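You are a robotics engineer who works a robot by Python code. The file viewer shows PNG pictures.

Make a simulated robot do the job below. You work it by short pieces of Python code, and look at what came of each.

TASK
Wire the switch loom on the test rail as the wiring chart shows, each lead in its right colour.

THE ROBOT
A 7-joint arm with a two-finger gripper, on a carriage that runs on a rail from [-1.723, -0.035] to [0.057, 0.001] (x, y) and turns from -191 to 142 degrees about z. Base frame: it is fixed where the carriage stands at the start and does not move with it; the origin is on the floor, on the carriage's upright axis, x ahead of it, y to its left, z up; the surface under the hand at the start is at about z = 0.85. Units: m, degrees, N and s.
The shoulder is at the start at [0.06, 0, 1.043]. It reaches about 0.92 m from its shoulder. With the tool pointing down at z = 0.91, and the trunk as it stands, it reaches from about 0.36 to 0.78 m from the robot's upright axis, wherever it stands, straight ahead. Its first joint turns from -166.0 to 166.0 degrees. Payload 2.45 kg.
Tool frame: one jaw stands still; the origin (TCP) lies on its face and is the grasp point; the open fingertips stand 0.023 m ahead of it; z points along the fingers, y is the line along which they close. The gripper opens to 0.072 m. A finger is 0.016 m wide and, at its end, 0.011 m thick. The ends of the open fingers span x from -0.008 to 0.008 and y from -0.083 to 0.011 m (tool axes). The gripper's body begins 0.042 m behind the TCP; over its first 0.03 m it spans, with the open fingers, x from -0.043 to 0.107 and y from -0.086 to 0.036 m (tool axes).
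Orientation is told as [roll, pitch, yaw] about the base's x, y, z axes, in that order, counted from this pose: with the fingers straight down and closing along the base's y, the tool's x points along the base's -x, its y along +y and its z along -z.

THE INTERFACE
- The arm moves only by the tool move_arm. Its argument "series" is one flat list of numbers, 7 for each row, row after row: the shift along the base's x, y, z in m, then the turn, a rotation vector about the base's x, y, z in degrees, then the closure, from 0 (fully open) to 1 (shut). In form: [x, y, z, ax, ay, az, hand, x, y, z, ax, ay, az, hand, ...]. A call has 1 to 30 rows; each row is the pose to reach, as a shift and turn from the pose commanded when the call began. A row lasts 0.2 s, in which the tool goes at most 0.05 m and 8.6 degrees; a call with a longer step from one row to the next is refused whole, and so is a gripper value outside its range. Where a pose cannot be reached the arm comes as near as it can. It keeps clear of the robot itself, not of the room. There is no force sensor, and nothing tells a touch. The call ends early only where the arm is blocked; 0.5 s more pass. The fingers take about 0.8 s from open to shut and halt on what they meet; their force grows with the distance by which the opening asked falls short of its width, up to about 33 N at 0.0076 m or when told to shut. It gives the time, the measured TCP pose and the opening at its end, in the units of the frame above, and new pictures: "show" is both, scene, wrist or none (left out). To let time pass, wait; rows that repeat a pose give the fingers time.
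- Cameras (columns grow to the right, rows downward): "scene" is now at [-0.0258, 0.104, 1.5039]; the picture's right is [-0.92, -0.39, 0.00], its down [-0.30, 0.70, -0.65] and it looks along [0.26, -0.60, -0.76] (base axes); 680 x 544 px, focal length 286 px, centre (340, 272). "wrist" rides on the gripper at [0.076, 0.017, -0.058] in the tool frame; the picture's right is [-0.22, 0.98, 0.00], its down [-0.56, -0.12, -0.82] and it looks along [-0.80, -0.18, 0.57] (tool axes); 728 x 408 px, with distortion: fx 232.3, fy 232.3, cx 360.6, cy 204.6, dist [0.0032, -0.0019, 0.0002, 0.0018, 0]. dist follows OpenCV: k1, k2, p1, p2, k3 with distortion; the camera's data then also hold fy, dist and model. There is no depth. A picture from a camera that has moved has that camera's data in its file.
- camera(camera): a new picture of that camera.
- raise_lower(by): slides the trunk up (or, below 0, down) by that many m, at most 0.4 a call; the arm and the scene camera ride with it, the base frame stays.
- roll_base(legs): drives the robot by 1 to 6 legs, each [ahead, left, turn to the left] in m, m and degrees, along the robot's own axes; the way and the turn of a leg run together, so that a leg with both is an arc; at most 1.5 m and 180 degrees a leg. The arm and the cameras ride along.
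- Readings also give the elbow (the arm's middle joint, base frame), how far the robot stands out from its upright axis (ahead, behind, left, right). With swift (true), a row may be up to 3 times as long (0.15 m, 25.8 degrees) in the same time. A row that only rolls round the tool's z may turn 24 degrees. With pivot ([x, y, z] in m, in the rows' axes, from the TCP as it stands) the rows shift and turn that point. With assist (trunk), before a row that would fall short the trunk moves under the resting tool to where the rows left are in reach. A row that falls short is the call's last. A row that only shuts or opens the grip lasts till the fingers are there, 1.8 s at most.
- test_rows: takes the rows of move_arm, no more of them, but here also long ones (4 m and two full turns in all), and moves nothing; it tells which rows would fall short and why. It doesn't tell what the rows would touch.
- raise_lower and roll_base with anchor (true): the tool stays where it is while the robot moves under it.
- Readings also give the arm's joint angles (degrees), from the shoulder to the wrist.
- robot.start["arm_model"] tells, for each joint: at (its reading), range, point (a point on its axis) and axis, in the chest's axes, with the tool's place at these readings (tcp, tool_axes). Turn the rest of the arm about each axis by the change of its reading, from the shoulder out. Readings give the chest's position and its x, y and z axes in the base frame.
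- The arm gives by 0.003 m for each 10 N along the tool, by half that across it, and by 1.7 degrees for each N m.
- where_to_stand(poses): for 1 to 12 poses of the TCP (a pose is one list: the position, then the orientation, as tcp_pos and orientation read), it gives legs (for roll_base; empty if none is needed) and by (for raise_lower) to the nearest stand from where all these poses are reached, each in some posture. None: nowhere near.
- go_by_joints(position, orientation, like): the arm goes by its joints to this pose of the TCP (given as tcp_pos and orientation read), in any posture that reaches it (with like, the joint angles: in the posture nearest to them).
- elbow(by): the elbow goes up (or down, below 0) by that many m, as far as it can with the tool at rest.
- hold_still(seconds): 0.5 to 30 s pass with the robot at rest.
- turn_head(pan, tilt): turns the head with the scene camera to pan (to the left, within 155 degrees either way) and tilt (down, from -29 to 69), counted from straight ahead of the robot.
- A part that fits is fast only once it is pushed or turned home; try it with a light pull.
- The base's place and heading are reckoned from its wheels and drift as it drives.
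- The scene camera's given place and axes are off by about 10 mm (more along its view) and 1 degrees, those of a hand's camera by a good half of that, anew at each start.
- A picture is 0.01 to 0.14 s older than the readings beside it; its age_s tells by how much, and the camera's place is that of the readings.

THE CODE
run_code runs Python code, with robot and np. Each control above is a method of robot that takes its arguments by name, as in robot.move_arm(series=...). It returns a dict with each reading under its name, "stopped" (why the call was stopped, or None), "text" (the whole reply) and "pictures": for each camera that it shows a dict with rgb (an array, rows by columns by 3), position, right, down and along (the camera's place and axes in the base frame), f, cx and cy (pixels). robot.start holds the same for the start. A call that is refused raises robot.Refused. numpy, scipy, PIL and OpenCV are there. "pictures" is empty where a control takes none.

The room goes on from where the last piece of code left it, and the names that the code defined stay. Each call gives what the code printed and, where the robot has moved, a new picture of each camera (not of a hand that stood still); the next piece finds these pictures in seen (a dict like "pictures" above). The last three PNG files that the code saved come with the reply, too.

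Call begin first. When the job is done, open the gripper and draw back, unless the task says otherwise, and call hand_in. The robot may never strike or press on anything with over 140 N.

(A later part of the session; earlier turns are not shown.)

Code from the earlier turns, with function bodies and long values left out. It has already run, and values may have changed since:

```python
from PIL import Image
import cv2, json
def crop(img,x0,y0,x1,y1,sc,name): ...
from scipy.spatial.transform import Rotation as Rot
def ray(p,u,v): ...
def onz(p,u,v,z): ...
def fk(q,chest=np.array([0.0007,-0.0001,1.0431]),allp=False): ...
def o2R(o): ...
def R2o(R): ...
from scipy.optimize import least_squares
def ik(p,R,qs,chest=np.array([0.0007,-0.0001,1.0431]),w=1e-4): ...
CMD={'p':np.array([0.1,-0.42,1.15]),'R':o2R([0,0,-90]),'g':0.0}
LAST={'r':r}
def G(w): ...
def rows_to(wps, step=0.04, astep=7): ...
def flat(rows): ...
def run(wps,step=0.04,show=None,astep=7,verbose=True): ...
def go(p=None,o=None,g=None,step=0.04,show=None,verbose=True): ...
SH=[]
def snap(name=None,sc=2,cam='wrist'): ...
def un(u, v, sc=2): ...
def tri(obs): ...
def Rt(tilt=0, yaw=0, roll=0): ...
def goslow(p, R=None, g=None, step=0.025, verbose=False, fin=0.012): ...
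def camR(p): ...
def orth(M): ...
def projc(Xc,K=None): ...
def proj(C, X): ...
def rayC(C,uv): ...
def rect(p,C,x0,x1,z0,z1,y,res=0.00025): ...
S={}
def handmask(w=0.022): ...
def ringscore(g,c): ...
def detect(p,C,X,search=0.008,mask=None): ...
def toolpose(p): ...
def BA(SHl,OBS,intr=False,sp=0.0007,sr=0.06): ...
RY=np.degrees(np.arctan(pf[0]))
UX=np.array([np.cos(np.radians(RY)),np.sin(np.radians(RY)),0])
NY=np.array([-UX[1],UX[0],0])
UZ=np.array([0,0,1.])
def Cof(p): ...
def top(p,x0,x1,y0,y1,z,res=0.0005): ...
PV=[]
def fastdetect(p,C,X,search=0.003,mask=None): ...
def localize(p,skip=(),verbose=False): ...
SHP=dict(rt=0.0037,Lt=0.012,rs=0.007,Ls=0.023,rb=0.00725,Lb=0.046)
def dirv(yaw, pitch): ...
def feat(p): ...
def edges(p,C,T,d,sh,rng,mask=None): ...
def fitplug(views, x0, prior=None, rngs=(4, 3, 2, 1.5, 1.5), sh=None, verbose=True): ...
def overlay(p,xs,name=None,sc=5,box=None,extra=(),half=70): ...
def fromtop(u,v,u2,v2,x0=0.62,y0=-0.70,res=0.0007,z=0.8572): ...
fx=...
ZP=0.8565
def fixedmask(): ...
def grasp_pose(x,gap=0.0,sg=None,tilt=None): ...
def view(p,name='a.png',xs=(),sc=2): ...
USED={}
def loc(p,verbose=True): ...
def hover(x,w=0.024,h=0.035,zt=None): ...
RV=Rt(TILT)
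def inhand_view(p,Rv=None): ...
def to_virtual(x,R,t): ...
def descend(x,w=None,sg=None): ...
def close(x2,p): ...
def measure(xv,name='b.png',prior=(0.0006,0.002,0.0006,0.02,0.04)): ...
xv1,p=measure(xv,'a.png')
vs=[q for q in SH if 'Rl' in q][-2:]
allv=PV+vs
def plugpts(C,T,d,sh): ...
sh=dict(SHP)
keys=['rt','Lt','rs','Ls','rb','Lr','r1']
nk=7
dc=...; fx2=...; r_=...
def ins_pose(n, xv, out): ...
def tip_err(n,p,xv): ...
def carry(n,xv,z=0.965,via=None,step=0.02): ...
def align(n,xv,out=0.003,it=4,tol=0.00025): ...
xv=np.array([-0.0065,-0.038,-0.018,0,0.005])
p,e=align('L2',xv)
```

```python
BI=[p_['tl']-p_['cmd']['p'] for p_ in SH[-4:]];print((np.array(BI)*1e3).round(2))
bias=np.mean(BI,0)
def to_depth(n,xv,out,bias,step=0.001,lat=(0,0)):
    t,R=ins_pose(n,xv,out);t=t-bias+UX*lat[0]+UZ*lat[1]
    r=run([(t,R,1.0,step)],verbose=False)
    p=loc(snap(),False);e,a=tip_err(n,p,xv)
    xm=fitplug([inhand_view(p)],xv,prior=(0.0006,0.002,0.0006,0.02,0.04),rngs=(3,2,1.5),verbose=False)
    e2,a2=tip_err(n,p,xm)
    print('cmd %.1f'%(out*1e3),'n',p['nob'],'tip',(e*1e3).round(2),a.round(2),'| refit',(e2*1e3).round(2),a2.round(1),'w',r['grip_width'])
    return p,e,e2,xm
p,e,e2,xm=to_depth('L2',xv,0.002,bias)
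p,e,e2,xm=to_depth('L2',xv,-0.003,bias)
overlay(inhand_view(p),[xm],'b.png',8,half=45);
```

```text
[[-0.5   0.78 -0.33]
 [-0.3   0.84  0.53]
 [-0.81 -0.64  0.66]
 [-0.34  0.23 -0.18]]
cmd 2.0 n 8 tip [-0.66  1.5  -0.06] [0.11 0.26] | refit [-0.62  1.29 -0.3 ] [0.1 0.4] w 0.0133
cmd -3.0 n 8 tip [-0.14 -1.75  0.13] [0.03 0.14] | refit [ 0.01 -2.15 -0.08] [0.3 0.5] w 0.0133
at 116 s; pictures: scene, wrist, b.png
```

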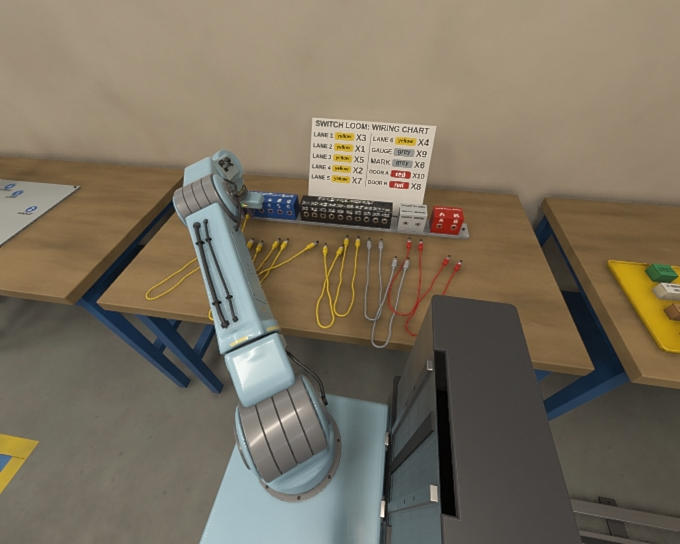

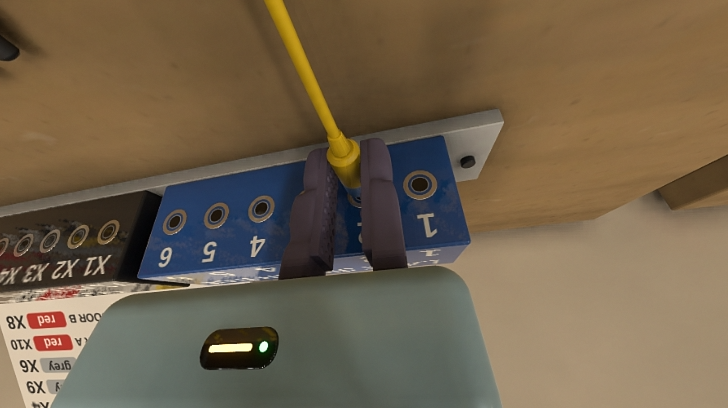

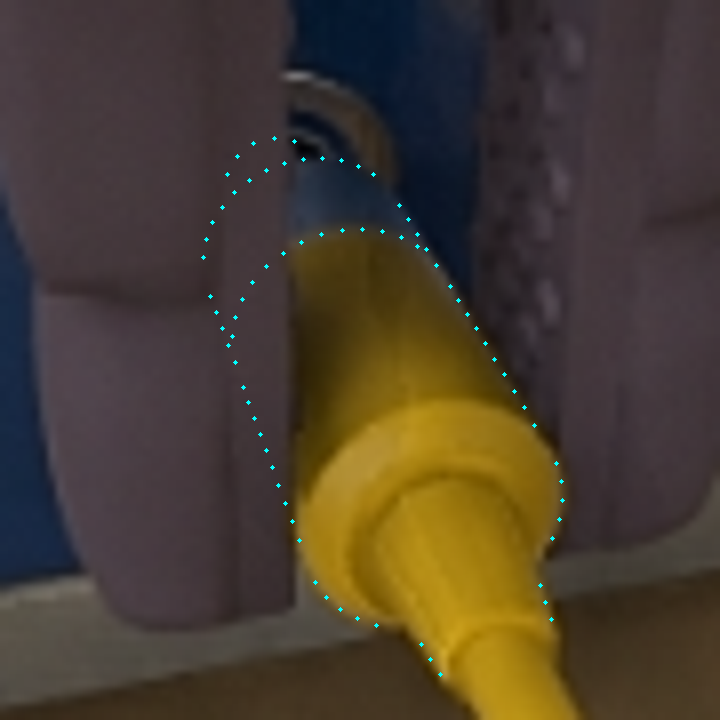

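```python
for out in (-0.006,-0.009,-0.012):
    p,e,e2,xm=to_depth('L2',xv,out,bias)
    if e2[1]-out>0.003: break
overlay(inhand_view(p),[xm],'b.png',8,half=45);
```

```text
cmd -6.0 n 8 tip [-0.14 -5.43  0.09] [-0.07  0.19] | refit [ 0.12 -5.9   0.05] [0.3 0.9] w 0.0133
cmd -9.0 n 7 tip [-0.11 -6.88  0.1 ] [-0.22 -0.  ] | refit [ 0.03 -7.15 -0.09] [-0.1  0.2] w 0.0137
cmd -12.0 n 7 tip [ 0.03 -8.24  0.12] [-0.36 -0.27] | refit [ 0.02 -8.87  0.03] [-0.2  0.6] w 0.0137
at 119 s; pictures: scene, wrist, b.png
```

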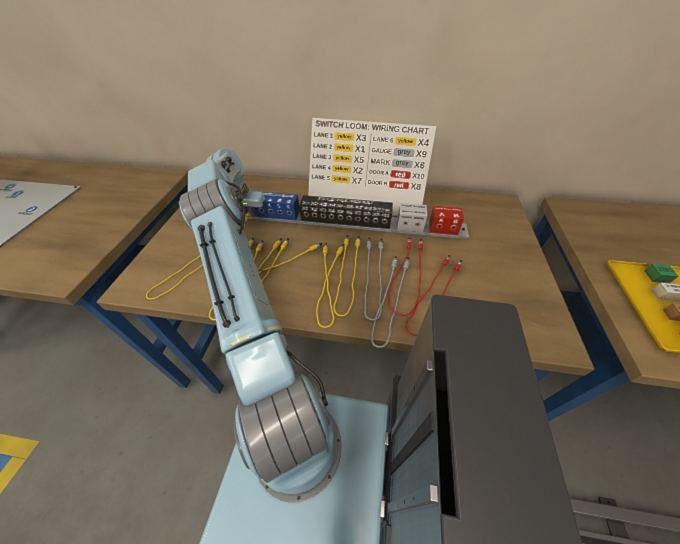

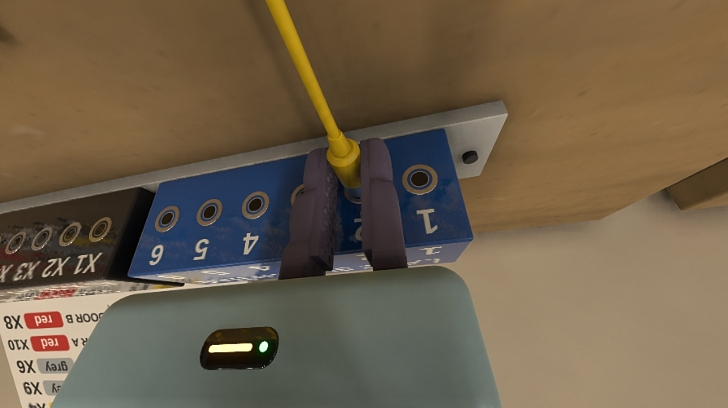

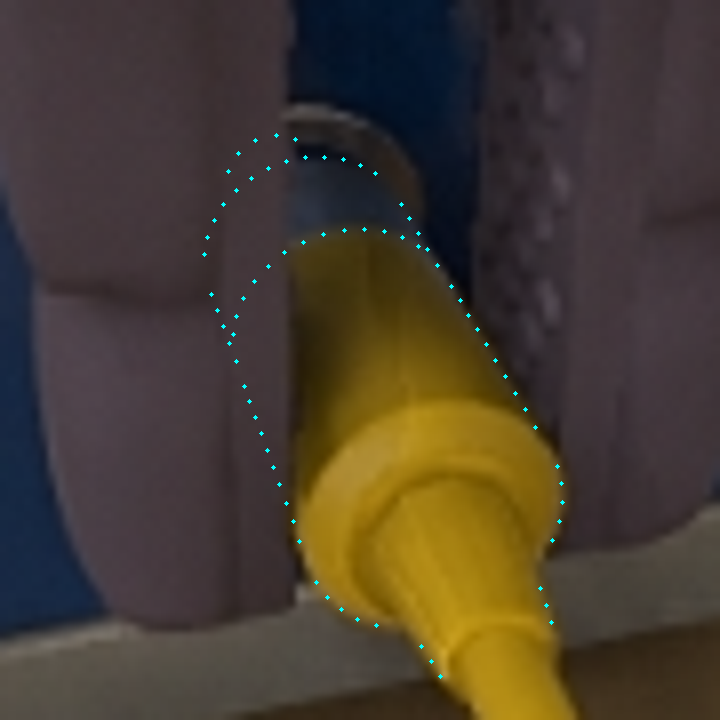

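```python
for out in (-0.0135,-0.015,-0.0165):
    p,e,e2,xm=to_depth('L2',xv,out,bias)
    if e2[1]-out>0.006: break
overlay(inhand_view(p),[xm],'b.png',8,half=45);
```

```text
cmd -13.5 n 7 tip [ -0.   -10.18   0.07] [-0.15 -0.36] | refit [ -0.13 -10.82  -0.02] [-0.2  0.5] w 0.0137
cmd -15.0 n 7 tip [  0.02 -12.15   0.03] [-0.21 -0.11] | refit [ -0.14 -12.7   -0.11] [-0.3  0.6] w 0.0137
cmd -16.5 n 6 tip [  0.02 -12.18   0.04] [-0.23 -0.2 ] | refit [ -0.1  -12.55  -0.13] [-0.4  0.3] w 0.0137
at 121 s; pictures: scene, wrist, b.png
```

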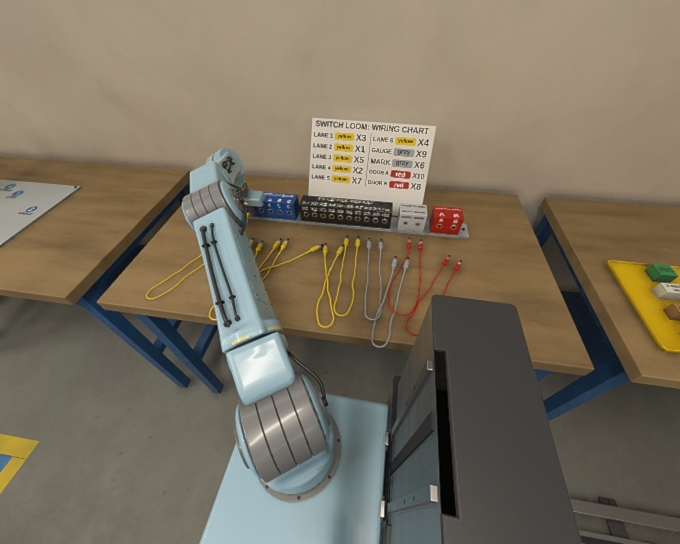

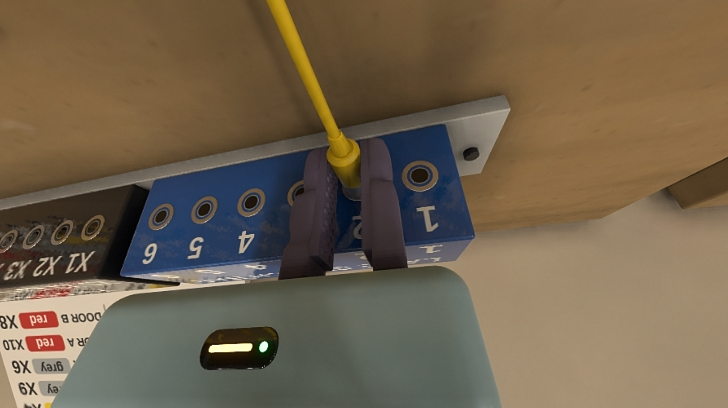

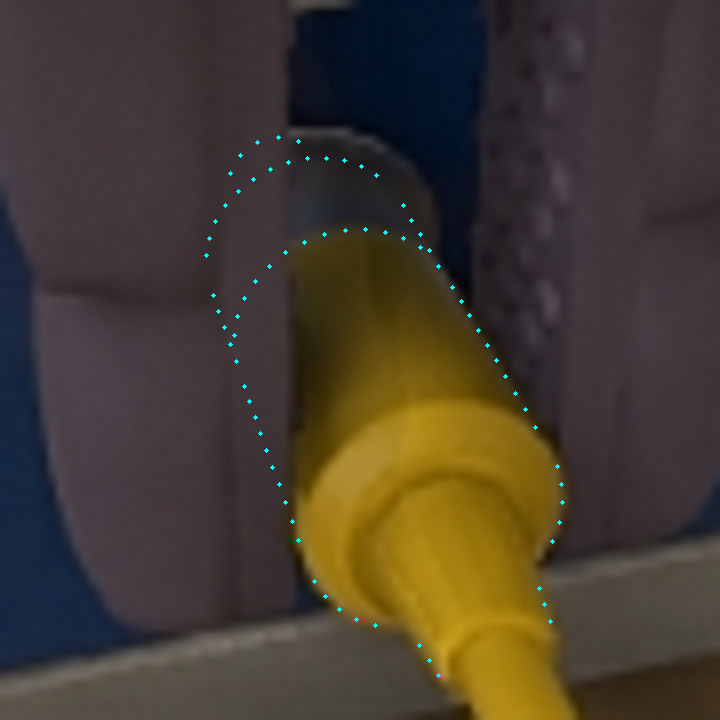

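```python
for out in (-0.0122,-0.0105,-0.0155):
    p,e,e2,xm=to_depth('L2',xv,out,bias)
def release(n,xv,bias,w=0.021,shift=0.002,up=0.04):
    t,R=ins_pose(n,xv,-0.0124);t=t-bias
    run([(t,R,1.0,0.0015),(t,R,G(w)),(t,R,G(w)),(t+UX*shift,R,G(w),0.001),(t+UX*shift+[0,0,0.015],R,G(w),0.004),(t+UX*shift+NY*0.01+[0,0,up],R,G(w),0.008)])
    USED[n]=True
def seated0(n): return np.r_[S[n]-NY*0.0122,np.radians(RY),0]
def check(n,name='b.png'):
    p=loc(snap(),False)
    x=fitplug([p],seated0(n),prior=[.0003,.003,.0003,.03,.03],rngs=(3,2,1.5),verbose=False)
    e=x[:3]-S[n];print('check',n,'n',p['nob'],(np.array([e@UX,e@NY,e[2]])*1e3).round(2),np.degrees(x[3:]).round(1))
    overlay(p,[x],name,6,half=50);return p
release('L2',xv,bias)
p=check('L2')
goslow((0.36,-0.50,1.04),Rt(-20),G(0.021));p=loc(snap());
Image.fromarray(top(p,0.64,0.0,-0.70,-0.30,ZP,0.0005)).save('a.png')
```

```text
cmd -12.2 n 7 tip [  0.   -12.26   0.05] [0.12 0.27] | refit [ -0.14 -12.66  -0.11] [-0.1  0.8] w 0.0131
cmd -10.5 n 7 tip [ 1.000e-02 -1.224e+01  8.000e-02] [0.1  0.38] | refit [ -0.14 -12.77  -0.08] [-0.1  1.1] w 0.0131
cmd -15.5 n 6 tip [  0.24 -11.94   0.22] [-0.08 -0.13] | refit [  0.1  -12.49   0.08] [-0.2  0.7] w 0.0136
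tcp [0.4702, -0.6353, 0.953] err mm [0.3 0.1 0.9] [-0.3, -12.1, -88.9] w 0.0213 q [52.5, 63.9, -19.1, 44.9, -8.0, 73.5, 4.0]
check L2 n 7 [ -0.02 -11.49  -0.12] [ 0.9 -1. ]
loc ['L4', 'L3', 'L1'] res 0.04 tool-cmd mm [0.33 0.83 0.26]
at 130 s; pictures: scene, wrist, b.png, a.png
```

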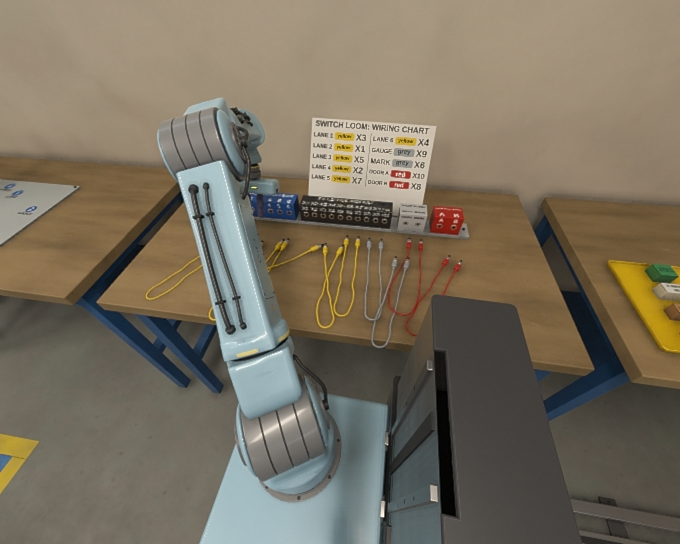

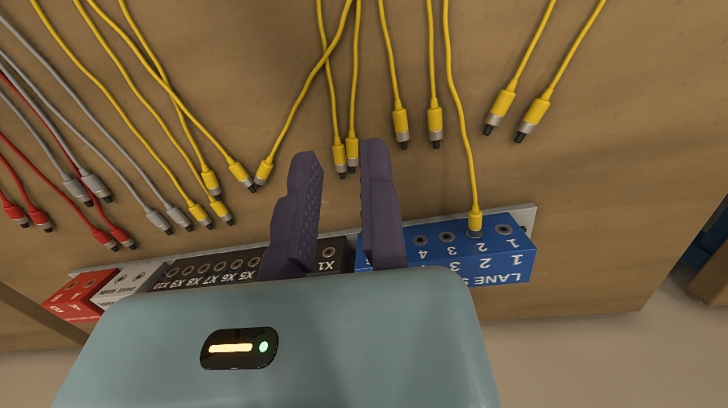

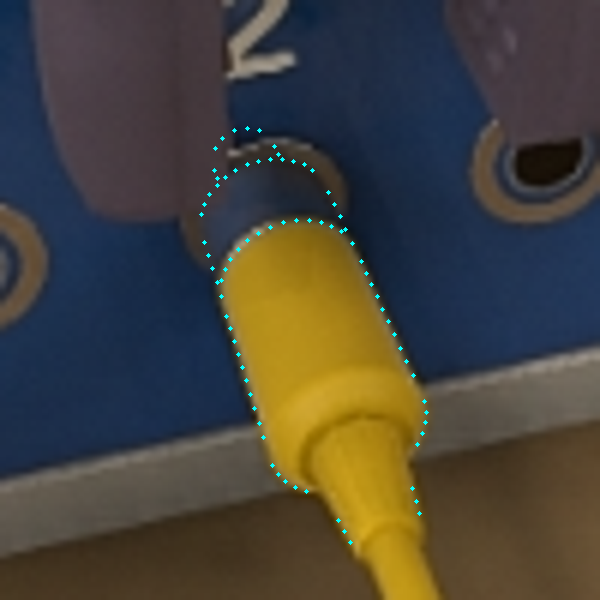

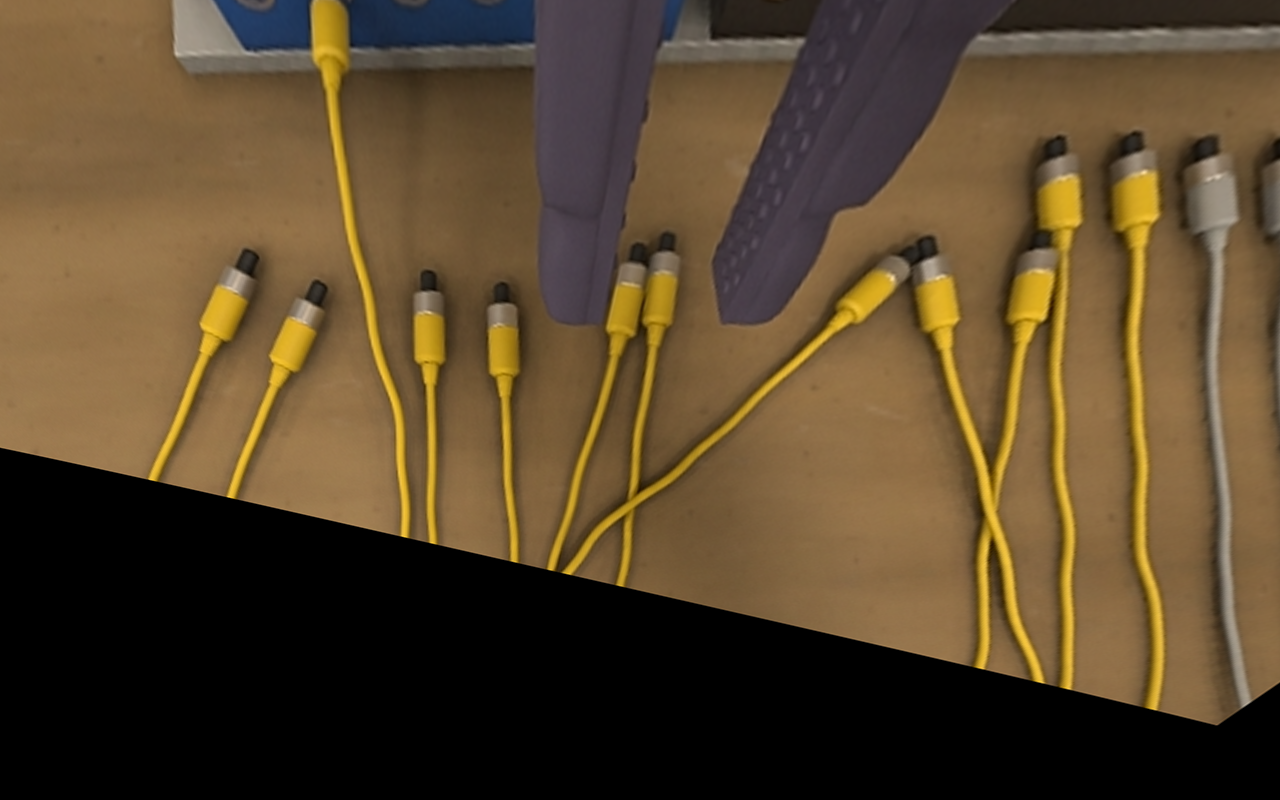

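```python
x=fromtop(915,248,848,315,0.64,-0.70,0.0005)
x=fitplug([p],x,prior=[.01,.01,.0002,.3,.01],rngs=(4,3,2,1.5))
x,p=hover(x,w=0.021)
```

```text
plug tip [ 0.1844 -0.5742  0.8571] yaw,pitch [-46.2   0.1] n 68 med px 0.14
loc ['X1', 'X2', 'X3', 'X4', 'X5'] res 0.04 tool-cmd mm [-0.52  0.78 -0.26]
plug tip [ 0.1839 -0.5742  0.8564] yaw,pitch [-46.7   0.2] n 66 med px 0.09
at 135 s; pictures: scene, wrist, a.png, b.png
```

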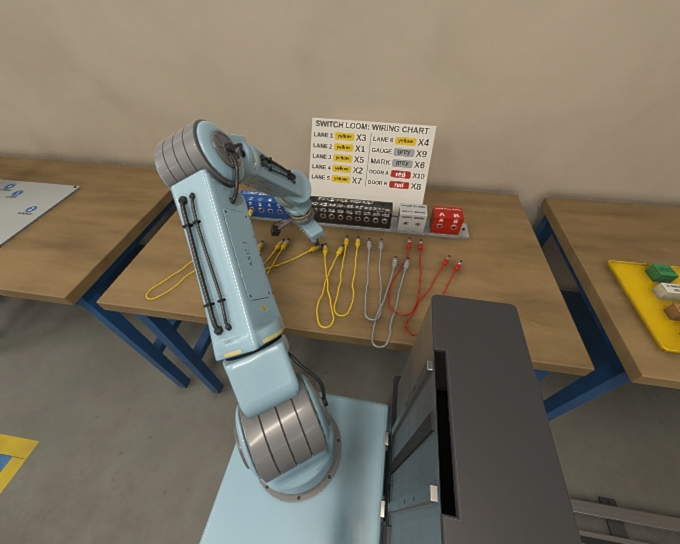

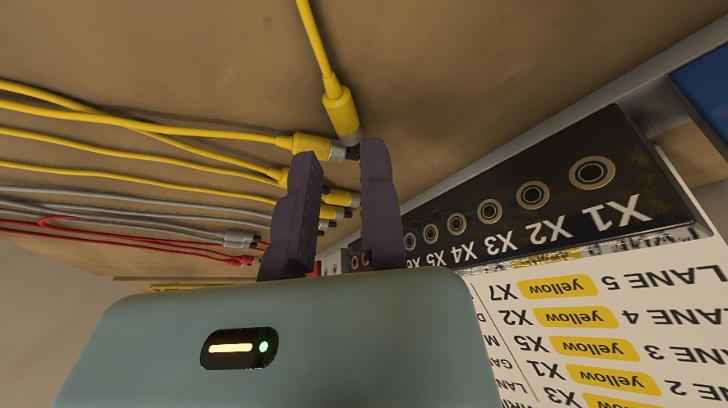

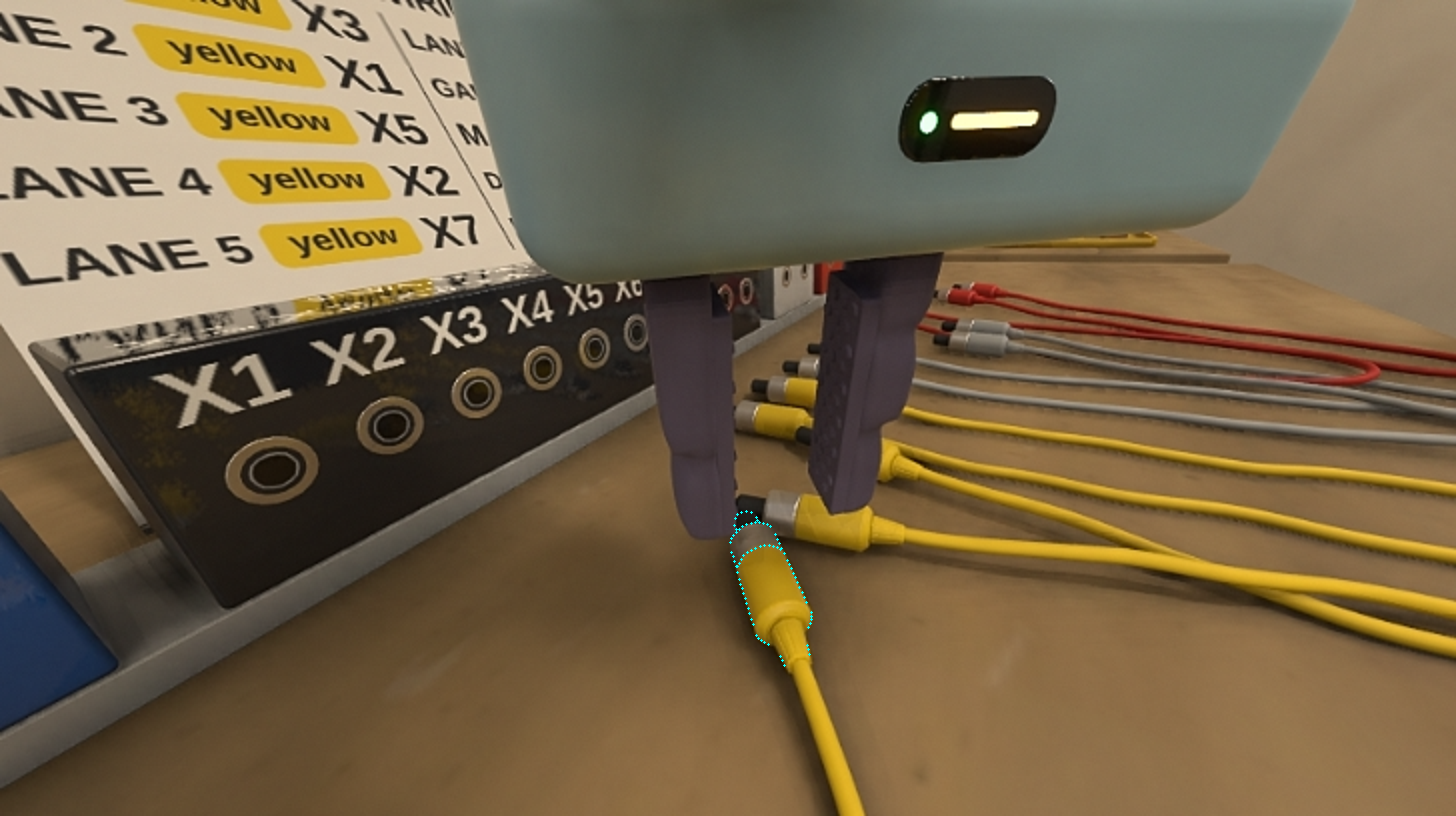

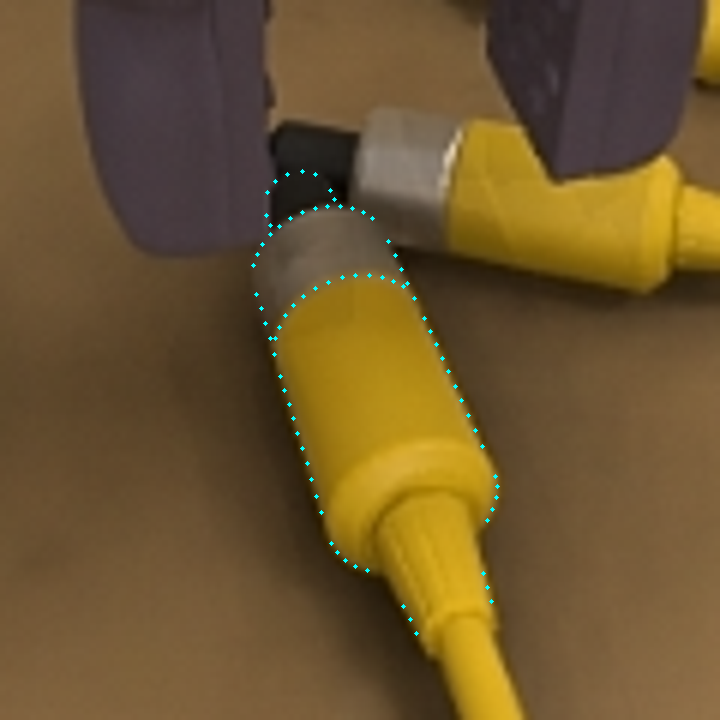

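```python
ST={}
def grab(x,sg=None,lift=0.03):
    x2,p=descend(x,sg=sg)
    xv=close(x2,p)
    w=LAST['r']['grip_width']
    if not 0.0122<w<0.0146: print('ODD WIDTH',w); view(snap(),'a.png'); return None
    go(CMD['p']+[0,0,lift],step=0.007,verbose=False)
    xv[0]=-0.0065
    xv,p=measure(xv,'b.png',prior=(0.0004,0.0005,0.0006,0.02,0.04)); view(p,'a.png'); ST['xv']=xv
    return xv
def approach(n,xv,**kw):
    r=carry(n,xv,**kw)
    if r['stopped']: return None
    xm,p=measure(xv,'b.png',prior=(0.0004,0.0005,0.0006,0.02,0.04))
    loc(p,False);B=[p['tl']-CMD['p']];xv=xm.copy();xv[3]*=0.5
    for out in (0.004,0.0025):
        p,e,e2,_=to_depth(n,xv,out,np.mean(B,0),0.0015);B.append(p['tl']-CMD['p'])
    ST.update(xv=xv,bias=np.mean(B,0),n=n);print('bias',(ST['bias']*1e3).round(2));view(p,'a.png')
    return xv
def push(n=None):
    n=n or ST['n'];xv,bias=ST['xv'],ST['bias']
    p,e,e2,xm=to_depth(n,xv,-0.0045,bias)
    if e2[1]>-0.0022 or abs(e2[0])>0.0009 or abs(e2[2])>0.0009:
        print('NOT IN');overlay(inhand_view(p),[xm],'b.png',8,half=45);to_depth(n,xv,0.003,bias);return False
    p,e,e2,xm=to_depth(n,xv,-0.012,bias,0.0015)
    if e2[1]>-0.0055: print('STUCK');overlay(inhand_view(p),[xm],'b.png',8,half=45);return False
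    p,e,e2,xm=to_depth(n,xv,-0.0155,bias);d1=e[1]
    for out in (-0.017,-0.0185,-0.020):
        p,e,e2,xm=to_depth(n,xv,out,bias)
        if e[1]>d1-0.0003 and e2[1]<-0.0113: break
        d1=e[1]
    else:
        print('NOT SEATED?');overlay(inhand_view(p),[xm],'b.png',8,half=45);to_depth(n,xv,e[1],bias);return False
    d=e[1]
    p,e,e2,xm=to_depth(n,xv,d+0.0016,bias,0.002)
    print('pull test moved mm',round((e[1]-d)*1e3,2))
    t,R=ins_pose(n,xv,d-0.0038);run([(t-bias,R,1.0,0.0015),(t-bias,R,1.0)],verbose=False)
    ST['d']=d
    return True
def release(n,w=0.021,shift=0.002,up=0.04):
    t,R=ins_pose(n,ST['xv'],ST['d']-0.0004);t=t-ST['bias']
    run([(t,R,1.0,0.0015),(t,R,G(w)),(t,R,G(w)),(t+UX*shift,R,G(w),0.001),(t+UX*shift+[0,0,0.015],R,G(w),0.004),(t+UX*shift+NY*0.01+[0,0,up],R,G(w),0.008)])
    USED[n]=True
def survey(xc,name='c.png',y=-0.46,z=1.05):
    run([(np.r_[CMD['p'][:2],max(CMD['p'][2],0.97)],CMD['R'],CMD['g'],0.02)],verbose=False)
    goslow((xc,y,z),Rt(-25),G(0.0),step=0.03);p=loc(snap(),False)
    ST['top']=(xc+0.33,-0.70,0.0005);ST['sv']=p
    Image.fromarray(top(p,xc+0.33,xc-0.33,-0.70,-0.28,ZP,0.0005)).save(name);return p
def pt(u,v,u2,v2,fit=True):
    x=fromtop(u,v,u2,v2,*ST['top'],z=ZP)
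    return fitplug([ST['sv']],x,prior=[.004,.004,.0002,.15,.01],rngs=(3,2,1.5)) if fit else x
xv=grab(x)
if xv is not None and approach('X1',xv,z=0.93) is not None and push():
    release('X1');check('X1');survey(0.33)
```

```text
tcp [0.2183, -0.5539, 0.8741] err mm [ 0.1  1.7 -0.2] [-0.1, -12.0, -136.8] w 0.0213 q [54.7, 51.8, -32.2, 96.5, 16.1, 38.6, 30.6]
loc ['X1', 'X2', 'X3'] res 0.07 tool-cmd mm [-0.66  1.2   0.53]
plug tip [ 0.1843 -0.574   0.8565] yaw,pitch [-46.7  -0.2] n 46 med px 0.1
in tool [ -8.43 -37.71 -18.42]
tcp [0.2183, -0.5538, 0.874] err mm [ 0.5  1.3 -0.3] [-0.1, -12.0, -136.8] w 0.0138 q [54.7, 51.8, -32.2, 96.5, 16.1, 38.6, 30.6]
plug tip [-0.0067 -0.038  -0.0183] yaw,pitch [-0.6 -0.6] n 36 med px 0.1
tcp [0.2707, -0.6296, 0.9131] err mm [-0.2  0.7  1. ] [-0.2, -12.6, -88.1] w 0.0138 q [66.1, 51.9, -15.4, 79.0, 2.8, 44.7, -8.4]
plug tip [-0.0067 -0.0381 -0.0182] yaw,pitch [-0.8 -0.3] n 39 med px 0.1
cmd 4.0 n 8 tip [ 0.75  4.64 -0.11] [-0.08 -0.03] | refit [0.78 4.45 0.02] [-0.3  0.4] w 0.0138
cmd 2.5 n 8 tip [0.28 2.18 0.86] [-0.07 -0.02] | refit [0.34 1.9  0.99] [-0.2  0.5] w 0.0138
bias [0.07 0.34 0.04]
cmd -4.5 n 8 tip [-0.19 -3.23  0.16] [-0.11 -0.4 ] | refit [ 0.05 -3.87  0.64] [0.2 1.2] w 0.0132
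cmd -12.0 n 8 tip [-0.23 -7.74  0.07] [-0.41 -0.61] | refit [ 0.11 -8.36  0.57] [0. 1.] w 0.0137
cmd -15.5 n 8 tip [ -0.27 -11.79   0.04] [-0.24 -0.6 ] | refit [ -0.07 -12.15   0.37] [-0.1  0.4] w 0.0137
cmd -17.0 n 8 tip [-3.100e-01 -1.189e+01  1.000e-02] [-0.33 -0.69] | refit [  0.16 -11.87   0.36] [-0.  -0.2] w 0.0137
cmd -10.3 n 8 tip [ -0.33 -11.89   0.1 ] [-0.06 -0.01] | refit [ -0.02 -12.15   0.44] [0.2 0.9] w 0.0133
pull test moved mm -0.0
tcp [0.2716, -0.6389, 0.9513] err mm [-1.7 -0.  -0.8] [-0.1, -12.4, -88.6] w 0.021 q [65.9, 50.2, -16.5, 75.0, 0.2, 52.1, -9.5]
check X1 n 8 [-4.000e-02 -1.141e+01 -1.000e-02] [ 1.4 -0.9]
at 159 s; pictures: scene, wrist, a.png, b.png, c.png
```

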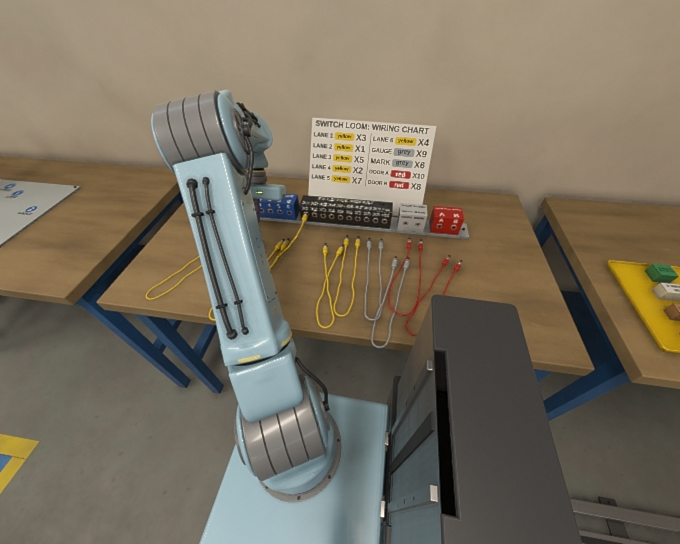

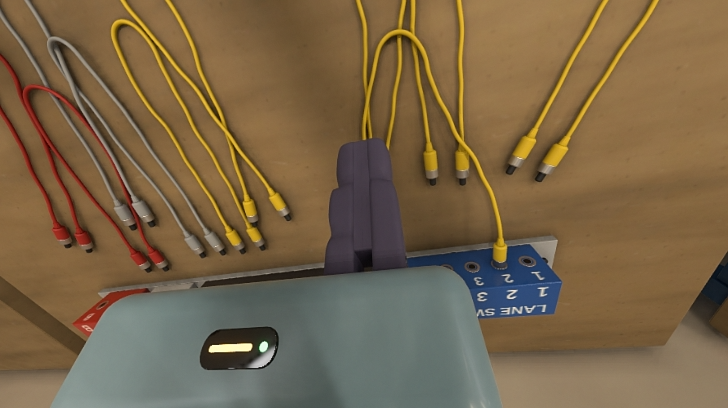

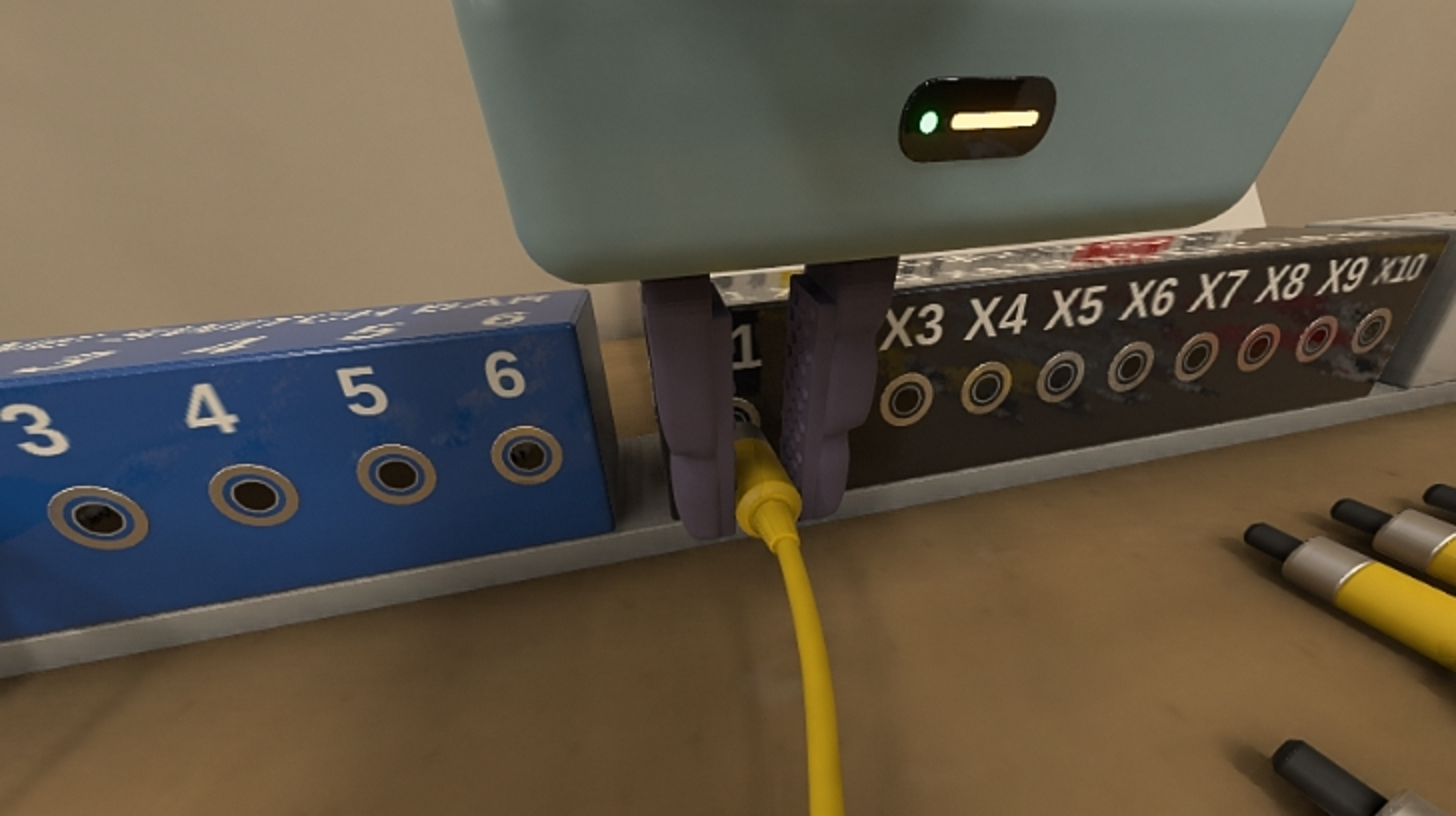

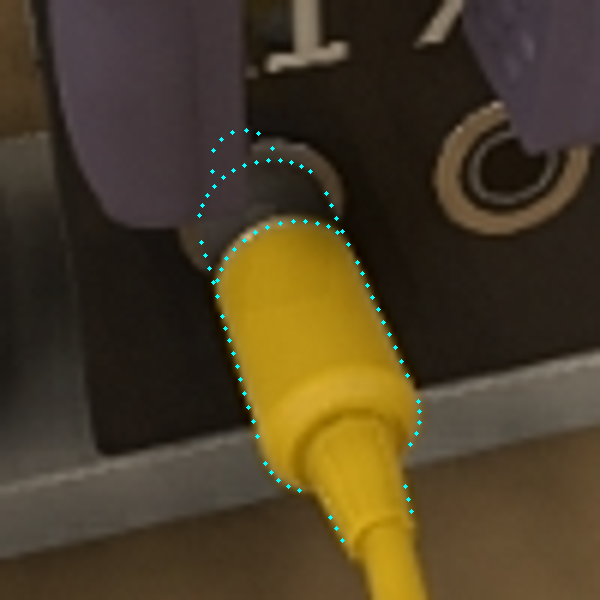

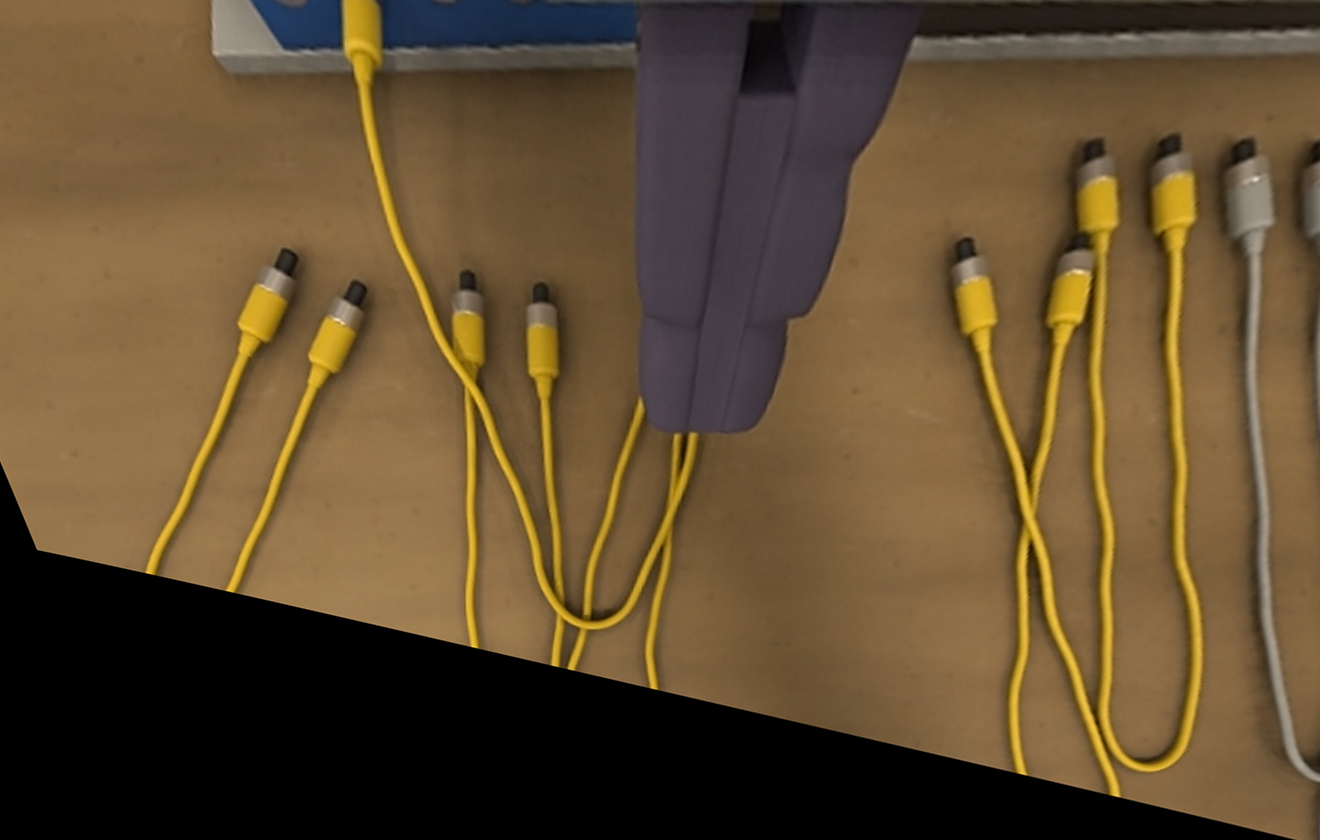

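```python
def mosaic(ps,x0,x1,y0=-0.70,y1=-0.26,z=ZP,res=0.0005):
    xs=np.arange(x0,x1,-res);ys=np.arange(y0,y1,res)
    X=np.stack(np.broadcast_arrays(xs[None,:],ys[:,None],z),-1);out=np.zeros(X.shape,np.uint8);best=np.full(X.shape[:2],-1e9)
    for p in ps:
        C=Cof(p);Xc=(X-C[1])@C[0];uv=projc(Xc).astype(np.float32)
        uv[(Xc[...,2]<0.02)|(abs(Xc[...,0])>1.8*Xc[...,2])|(abs(Xc[...,1])>1.2*Xc[...,2])]=-10
        im=cv2.remap(p['rgb'],uv[...,0],uv[...,1],cv2.INTER_CUBIC)
        ok=cv2.remap(1-cv2.dilate(handmask(p['w']),np.ones((7,7),np.uint8)),uv[...,0],uv[...,1],cv2.INTER_NEAREST)>0
        sc=np.where(ok,-np.linalg.norm(X-C[1],axis=-1),-1e9);m=sc>best;out[m]=im[m];best[m]=sc[m]
    return out
def survey(xc,name='c.png',dx=0.08,y=-0.45,z=1.06):
    run([(np.r_[CMD['p'][:2],max(CMD['p'][2],0.98)],CMD['R'],CMD['g'],0.02)],verbose=False)
    xs=sorted([min(xc+dx,0.45),max(xc-dx,-0.15)],key=lambda a:abs(a-CMD['p'][0]));ps=[]
    for x_ in xs:
        goslow((x_,y,z),Rt(-25),G(0.021),step=0.035);ps.append(loc(snap(),False))
    ST['top']=(xc+0.33,-0.70,0.0005);ST['sv']=ps
    Image.fromarray(mosaic(ps,xc+0.33,xc-0.33)).save(name)
def pt(u,v,u2,v2,fit=True):
    x=fromtop(u,v,u2,v2,*ST['top'],z=ZP)
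    return fitplug(ST['sv'],x,prior=[.004,.004,.0002,.15,.01],rngs=(3,2,1.5)) if fit else x
survey(0.33)
goslow((0.39,-0.545,0.94),Rt(0),G(0.021));p=loc(snap('a.png'))
```

```text
loc ['L3', 'L1', 'X3', 'X4', 'X5'] res 0.06 tool-cmd mm [ 0.06 -0.07 -0.52]
at 166 s; pictures: scene, wrist, c.png, a.png
```

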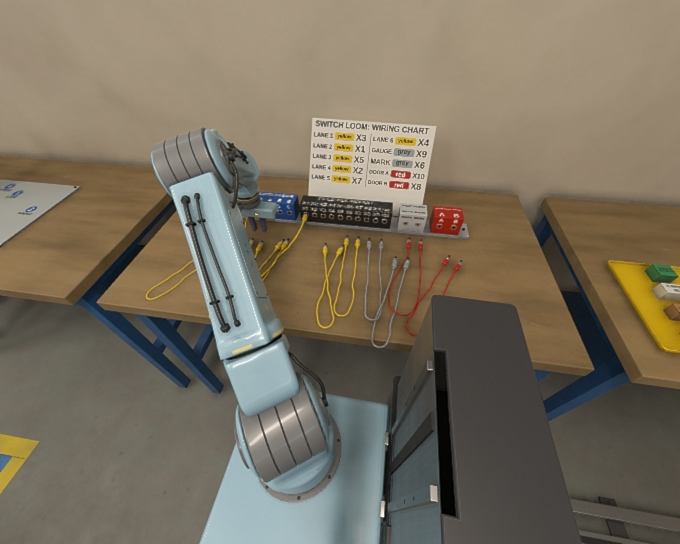

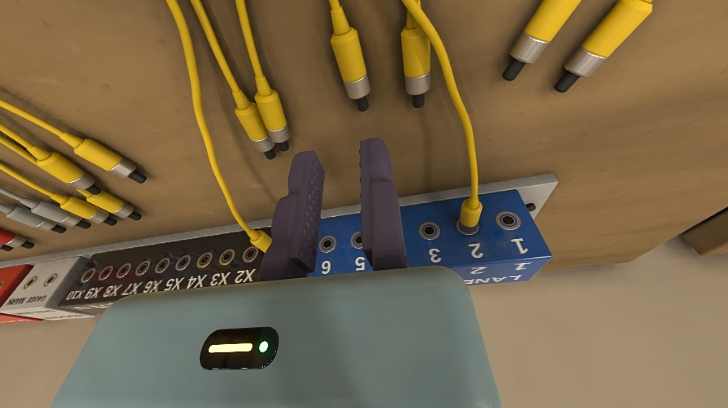

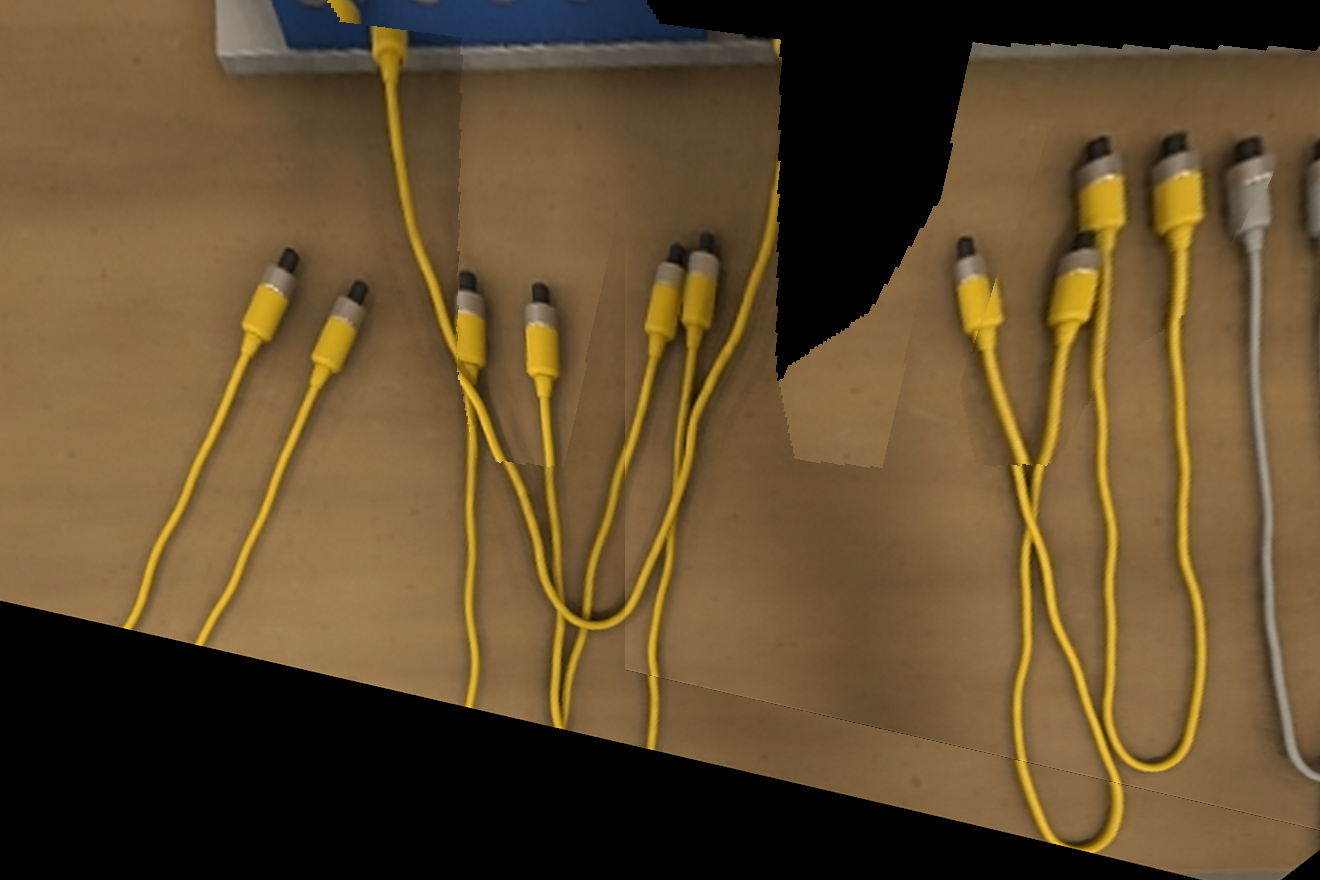

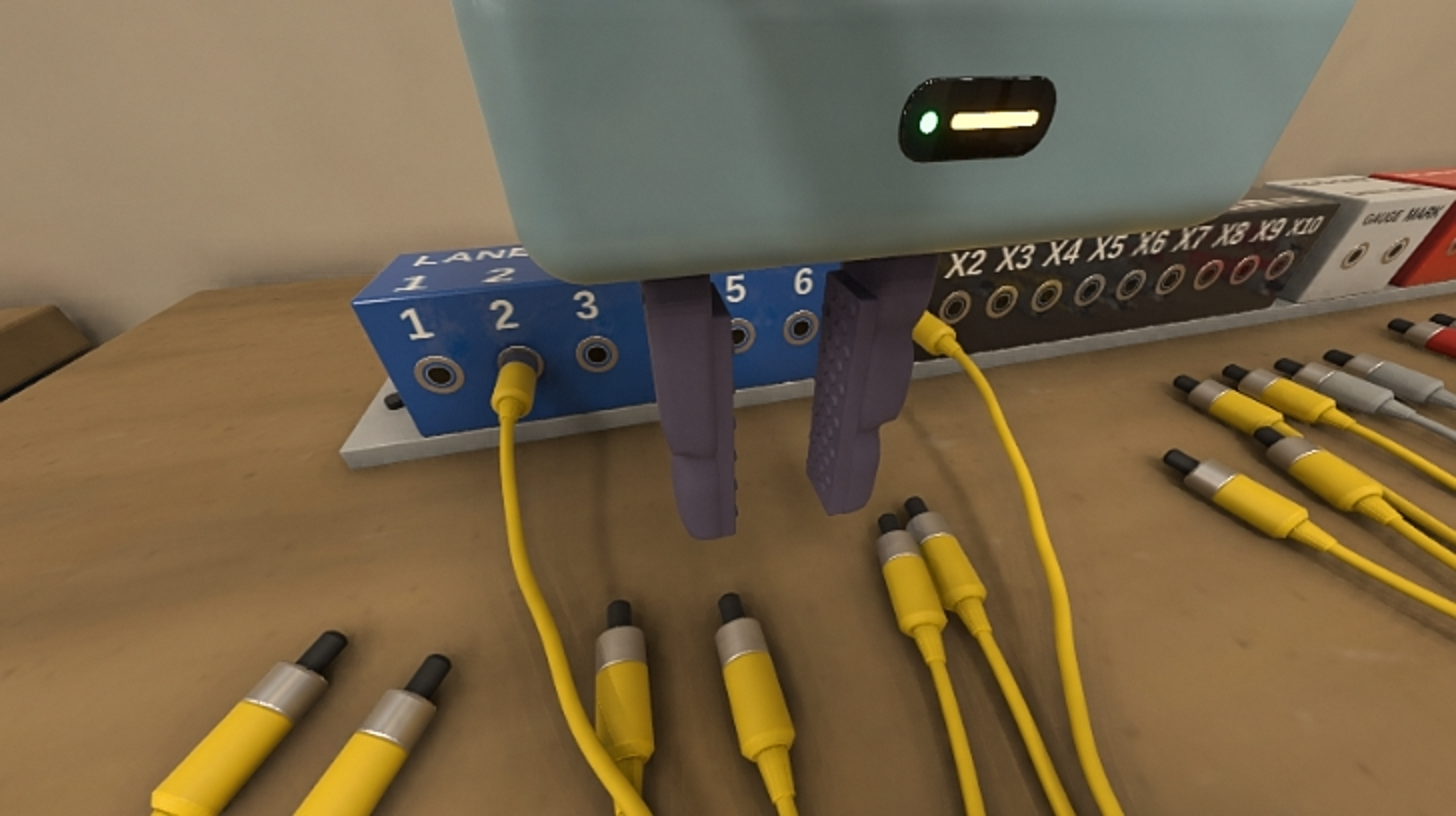

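```python
x=pt(540,284,544,380)
x,p=hover(x,w=0.021)
xv=grab(x)
if xv is not None: approach('X2',xv,z=0.955)
```

```text
plug tip [ 0.39   -0.5573  0.8564] yaw,pitch [1.7 0. ] n 76 med px 0.2
loc ['L1', 'X3', 'X4'] res 0.07 tool-cmd mm [ 0.7  -1.14 -0.78]
plug tip [ 0.39   -0.5579  0.8565] yaw,pitch [ 2.1 -0.1] n 72 med px 0.09
tcp [0.397, -0.518, 0.8748] err mm [-1.6  1.7  0.3] [-0.1, -12.1, -87.7] w 0.0206 q [48.4, 49.8, -16.8, 93.0, 5.7, 33.1, 9.3]
loc ['L1'] res 0.0 tool-cmd mm [-1.28  1.57  0.58]
plug tip [ 0.3892 -0.5565  0.8566] yaw,pitch [ 2.1 -0.1] n 51 med px 0.1
in tool [ -9.53 -38.   -18.6 ]
tcp [0.3963, -0.5193, 0.8749] err mm [-0.6  0.4  0.4] [-0.1, -12.3, -87.8] w 0.0132 q [48.7, 49.7, -16.6, 93.3, 5.9, 32.7, 9.1]
plug tip [-0.0068 -0.0385 -0.0184] yaw,pitch [-0.6  0.1] n 39 med px 0.11
tcp [0.2412, -0.6295, 0.9129] err mm [0.2 1.2 0.3] [0.0, -12.1, -88.3] w 0.0132 q [69.3, 51.0, -14.4, 80.7, 2.9, 44.3, -11.0]
plug tip [-0.0067 -0.0383 -0.0181] yaw,pitch [-0.5  0.3] n 39 med px 0.1
cmd 4.0 n 8 tip [ 0.44  3.81 -1.48] [ 0.24 -0.08] | refit [ 0.59  4.05 -1.23] [ 0.1 -0. ] w 0.0134
cmd 2.5 n 8 tip [ 0.49  3.   -0.42] [ 0.25 -0.06] | refit [ 0.57  3.34 -0.33] [ 0.  -0.4] w 0.0134
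bias [-0.39  1.31 -0.08]
at 179 s; pictures: scene, wrist, b.png, a.png
```

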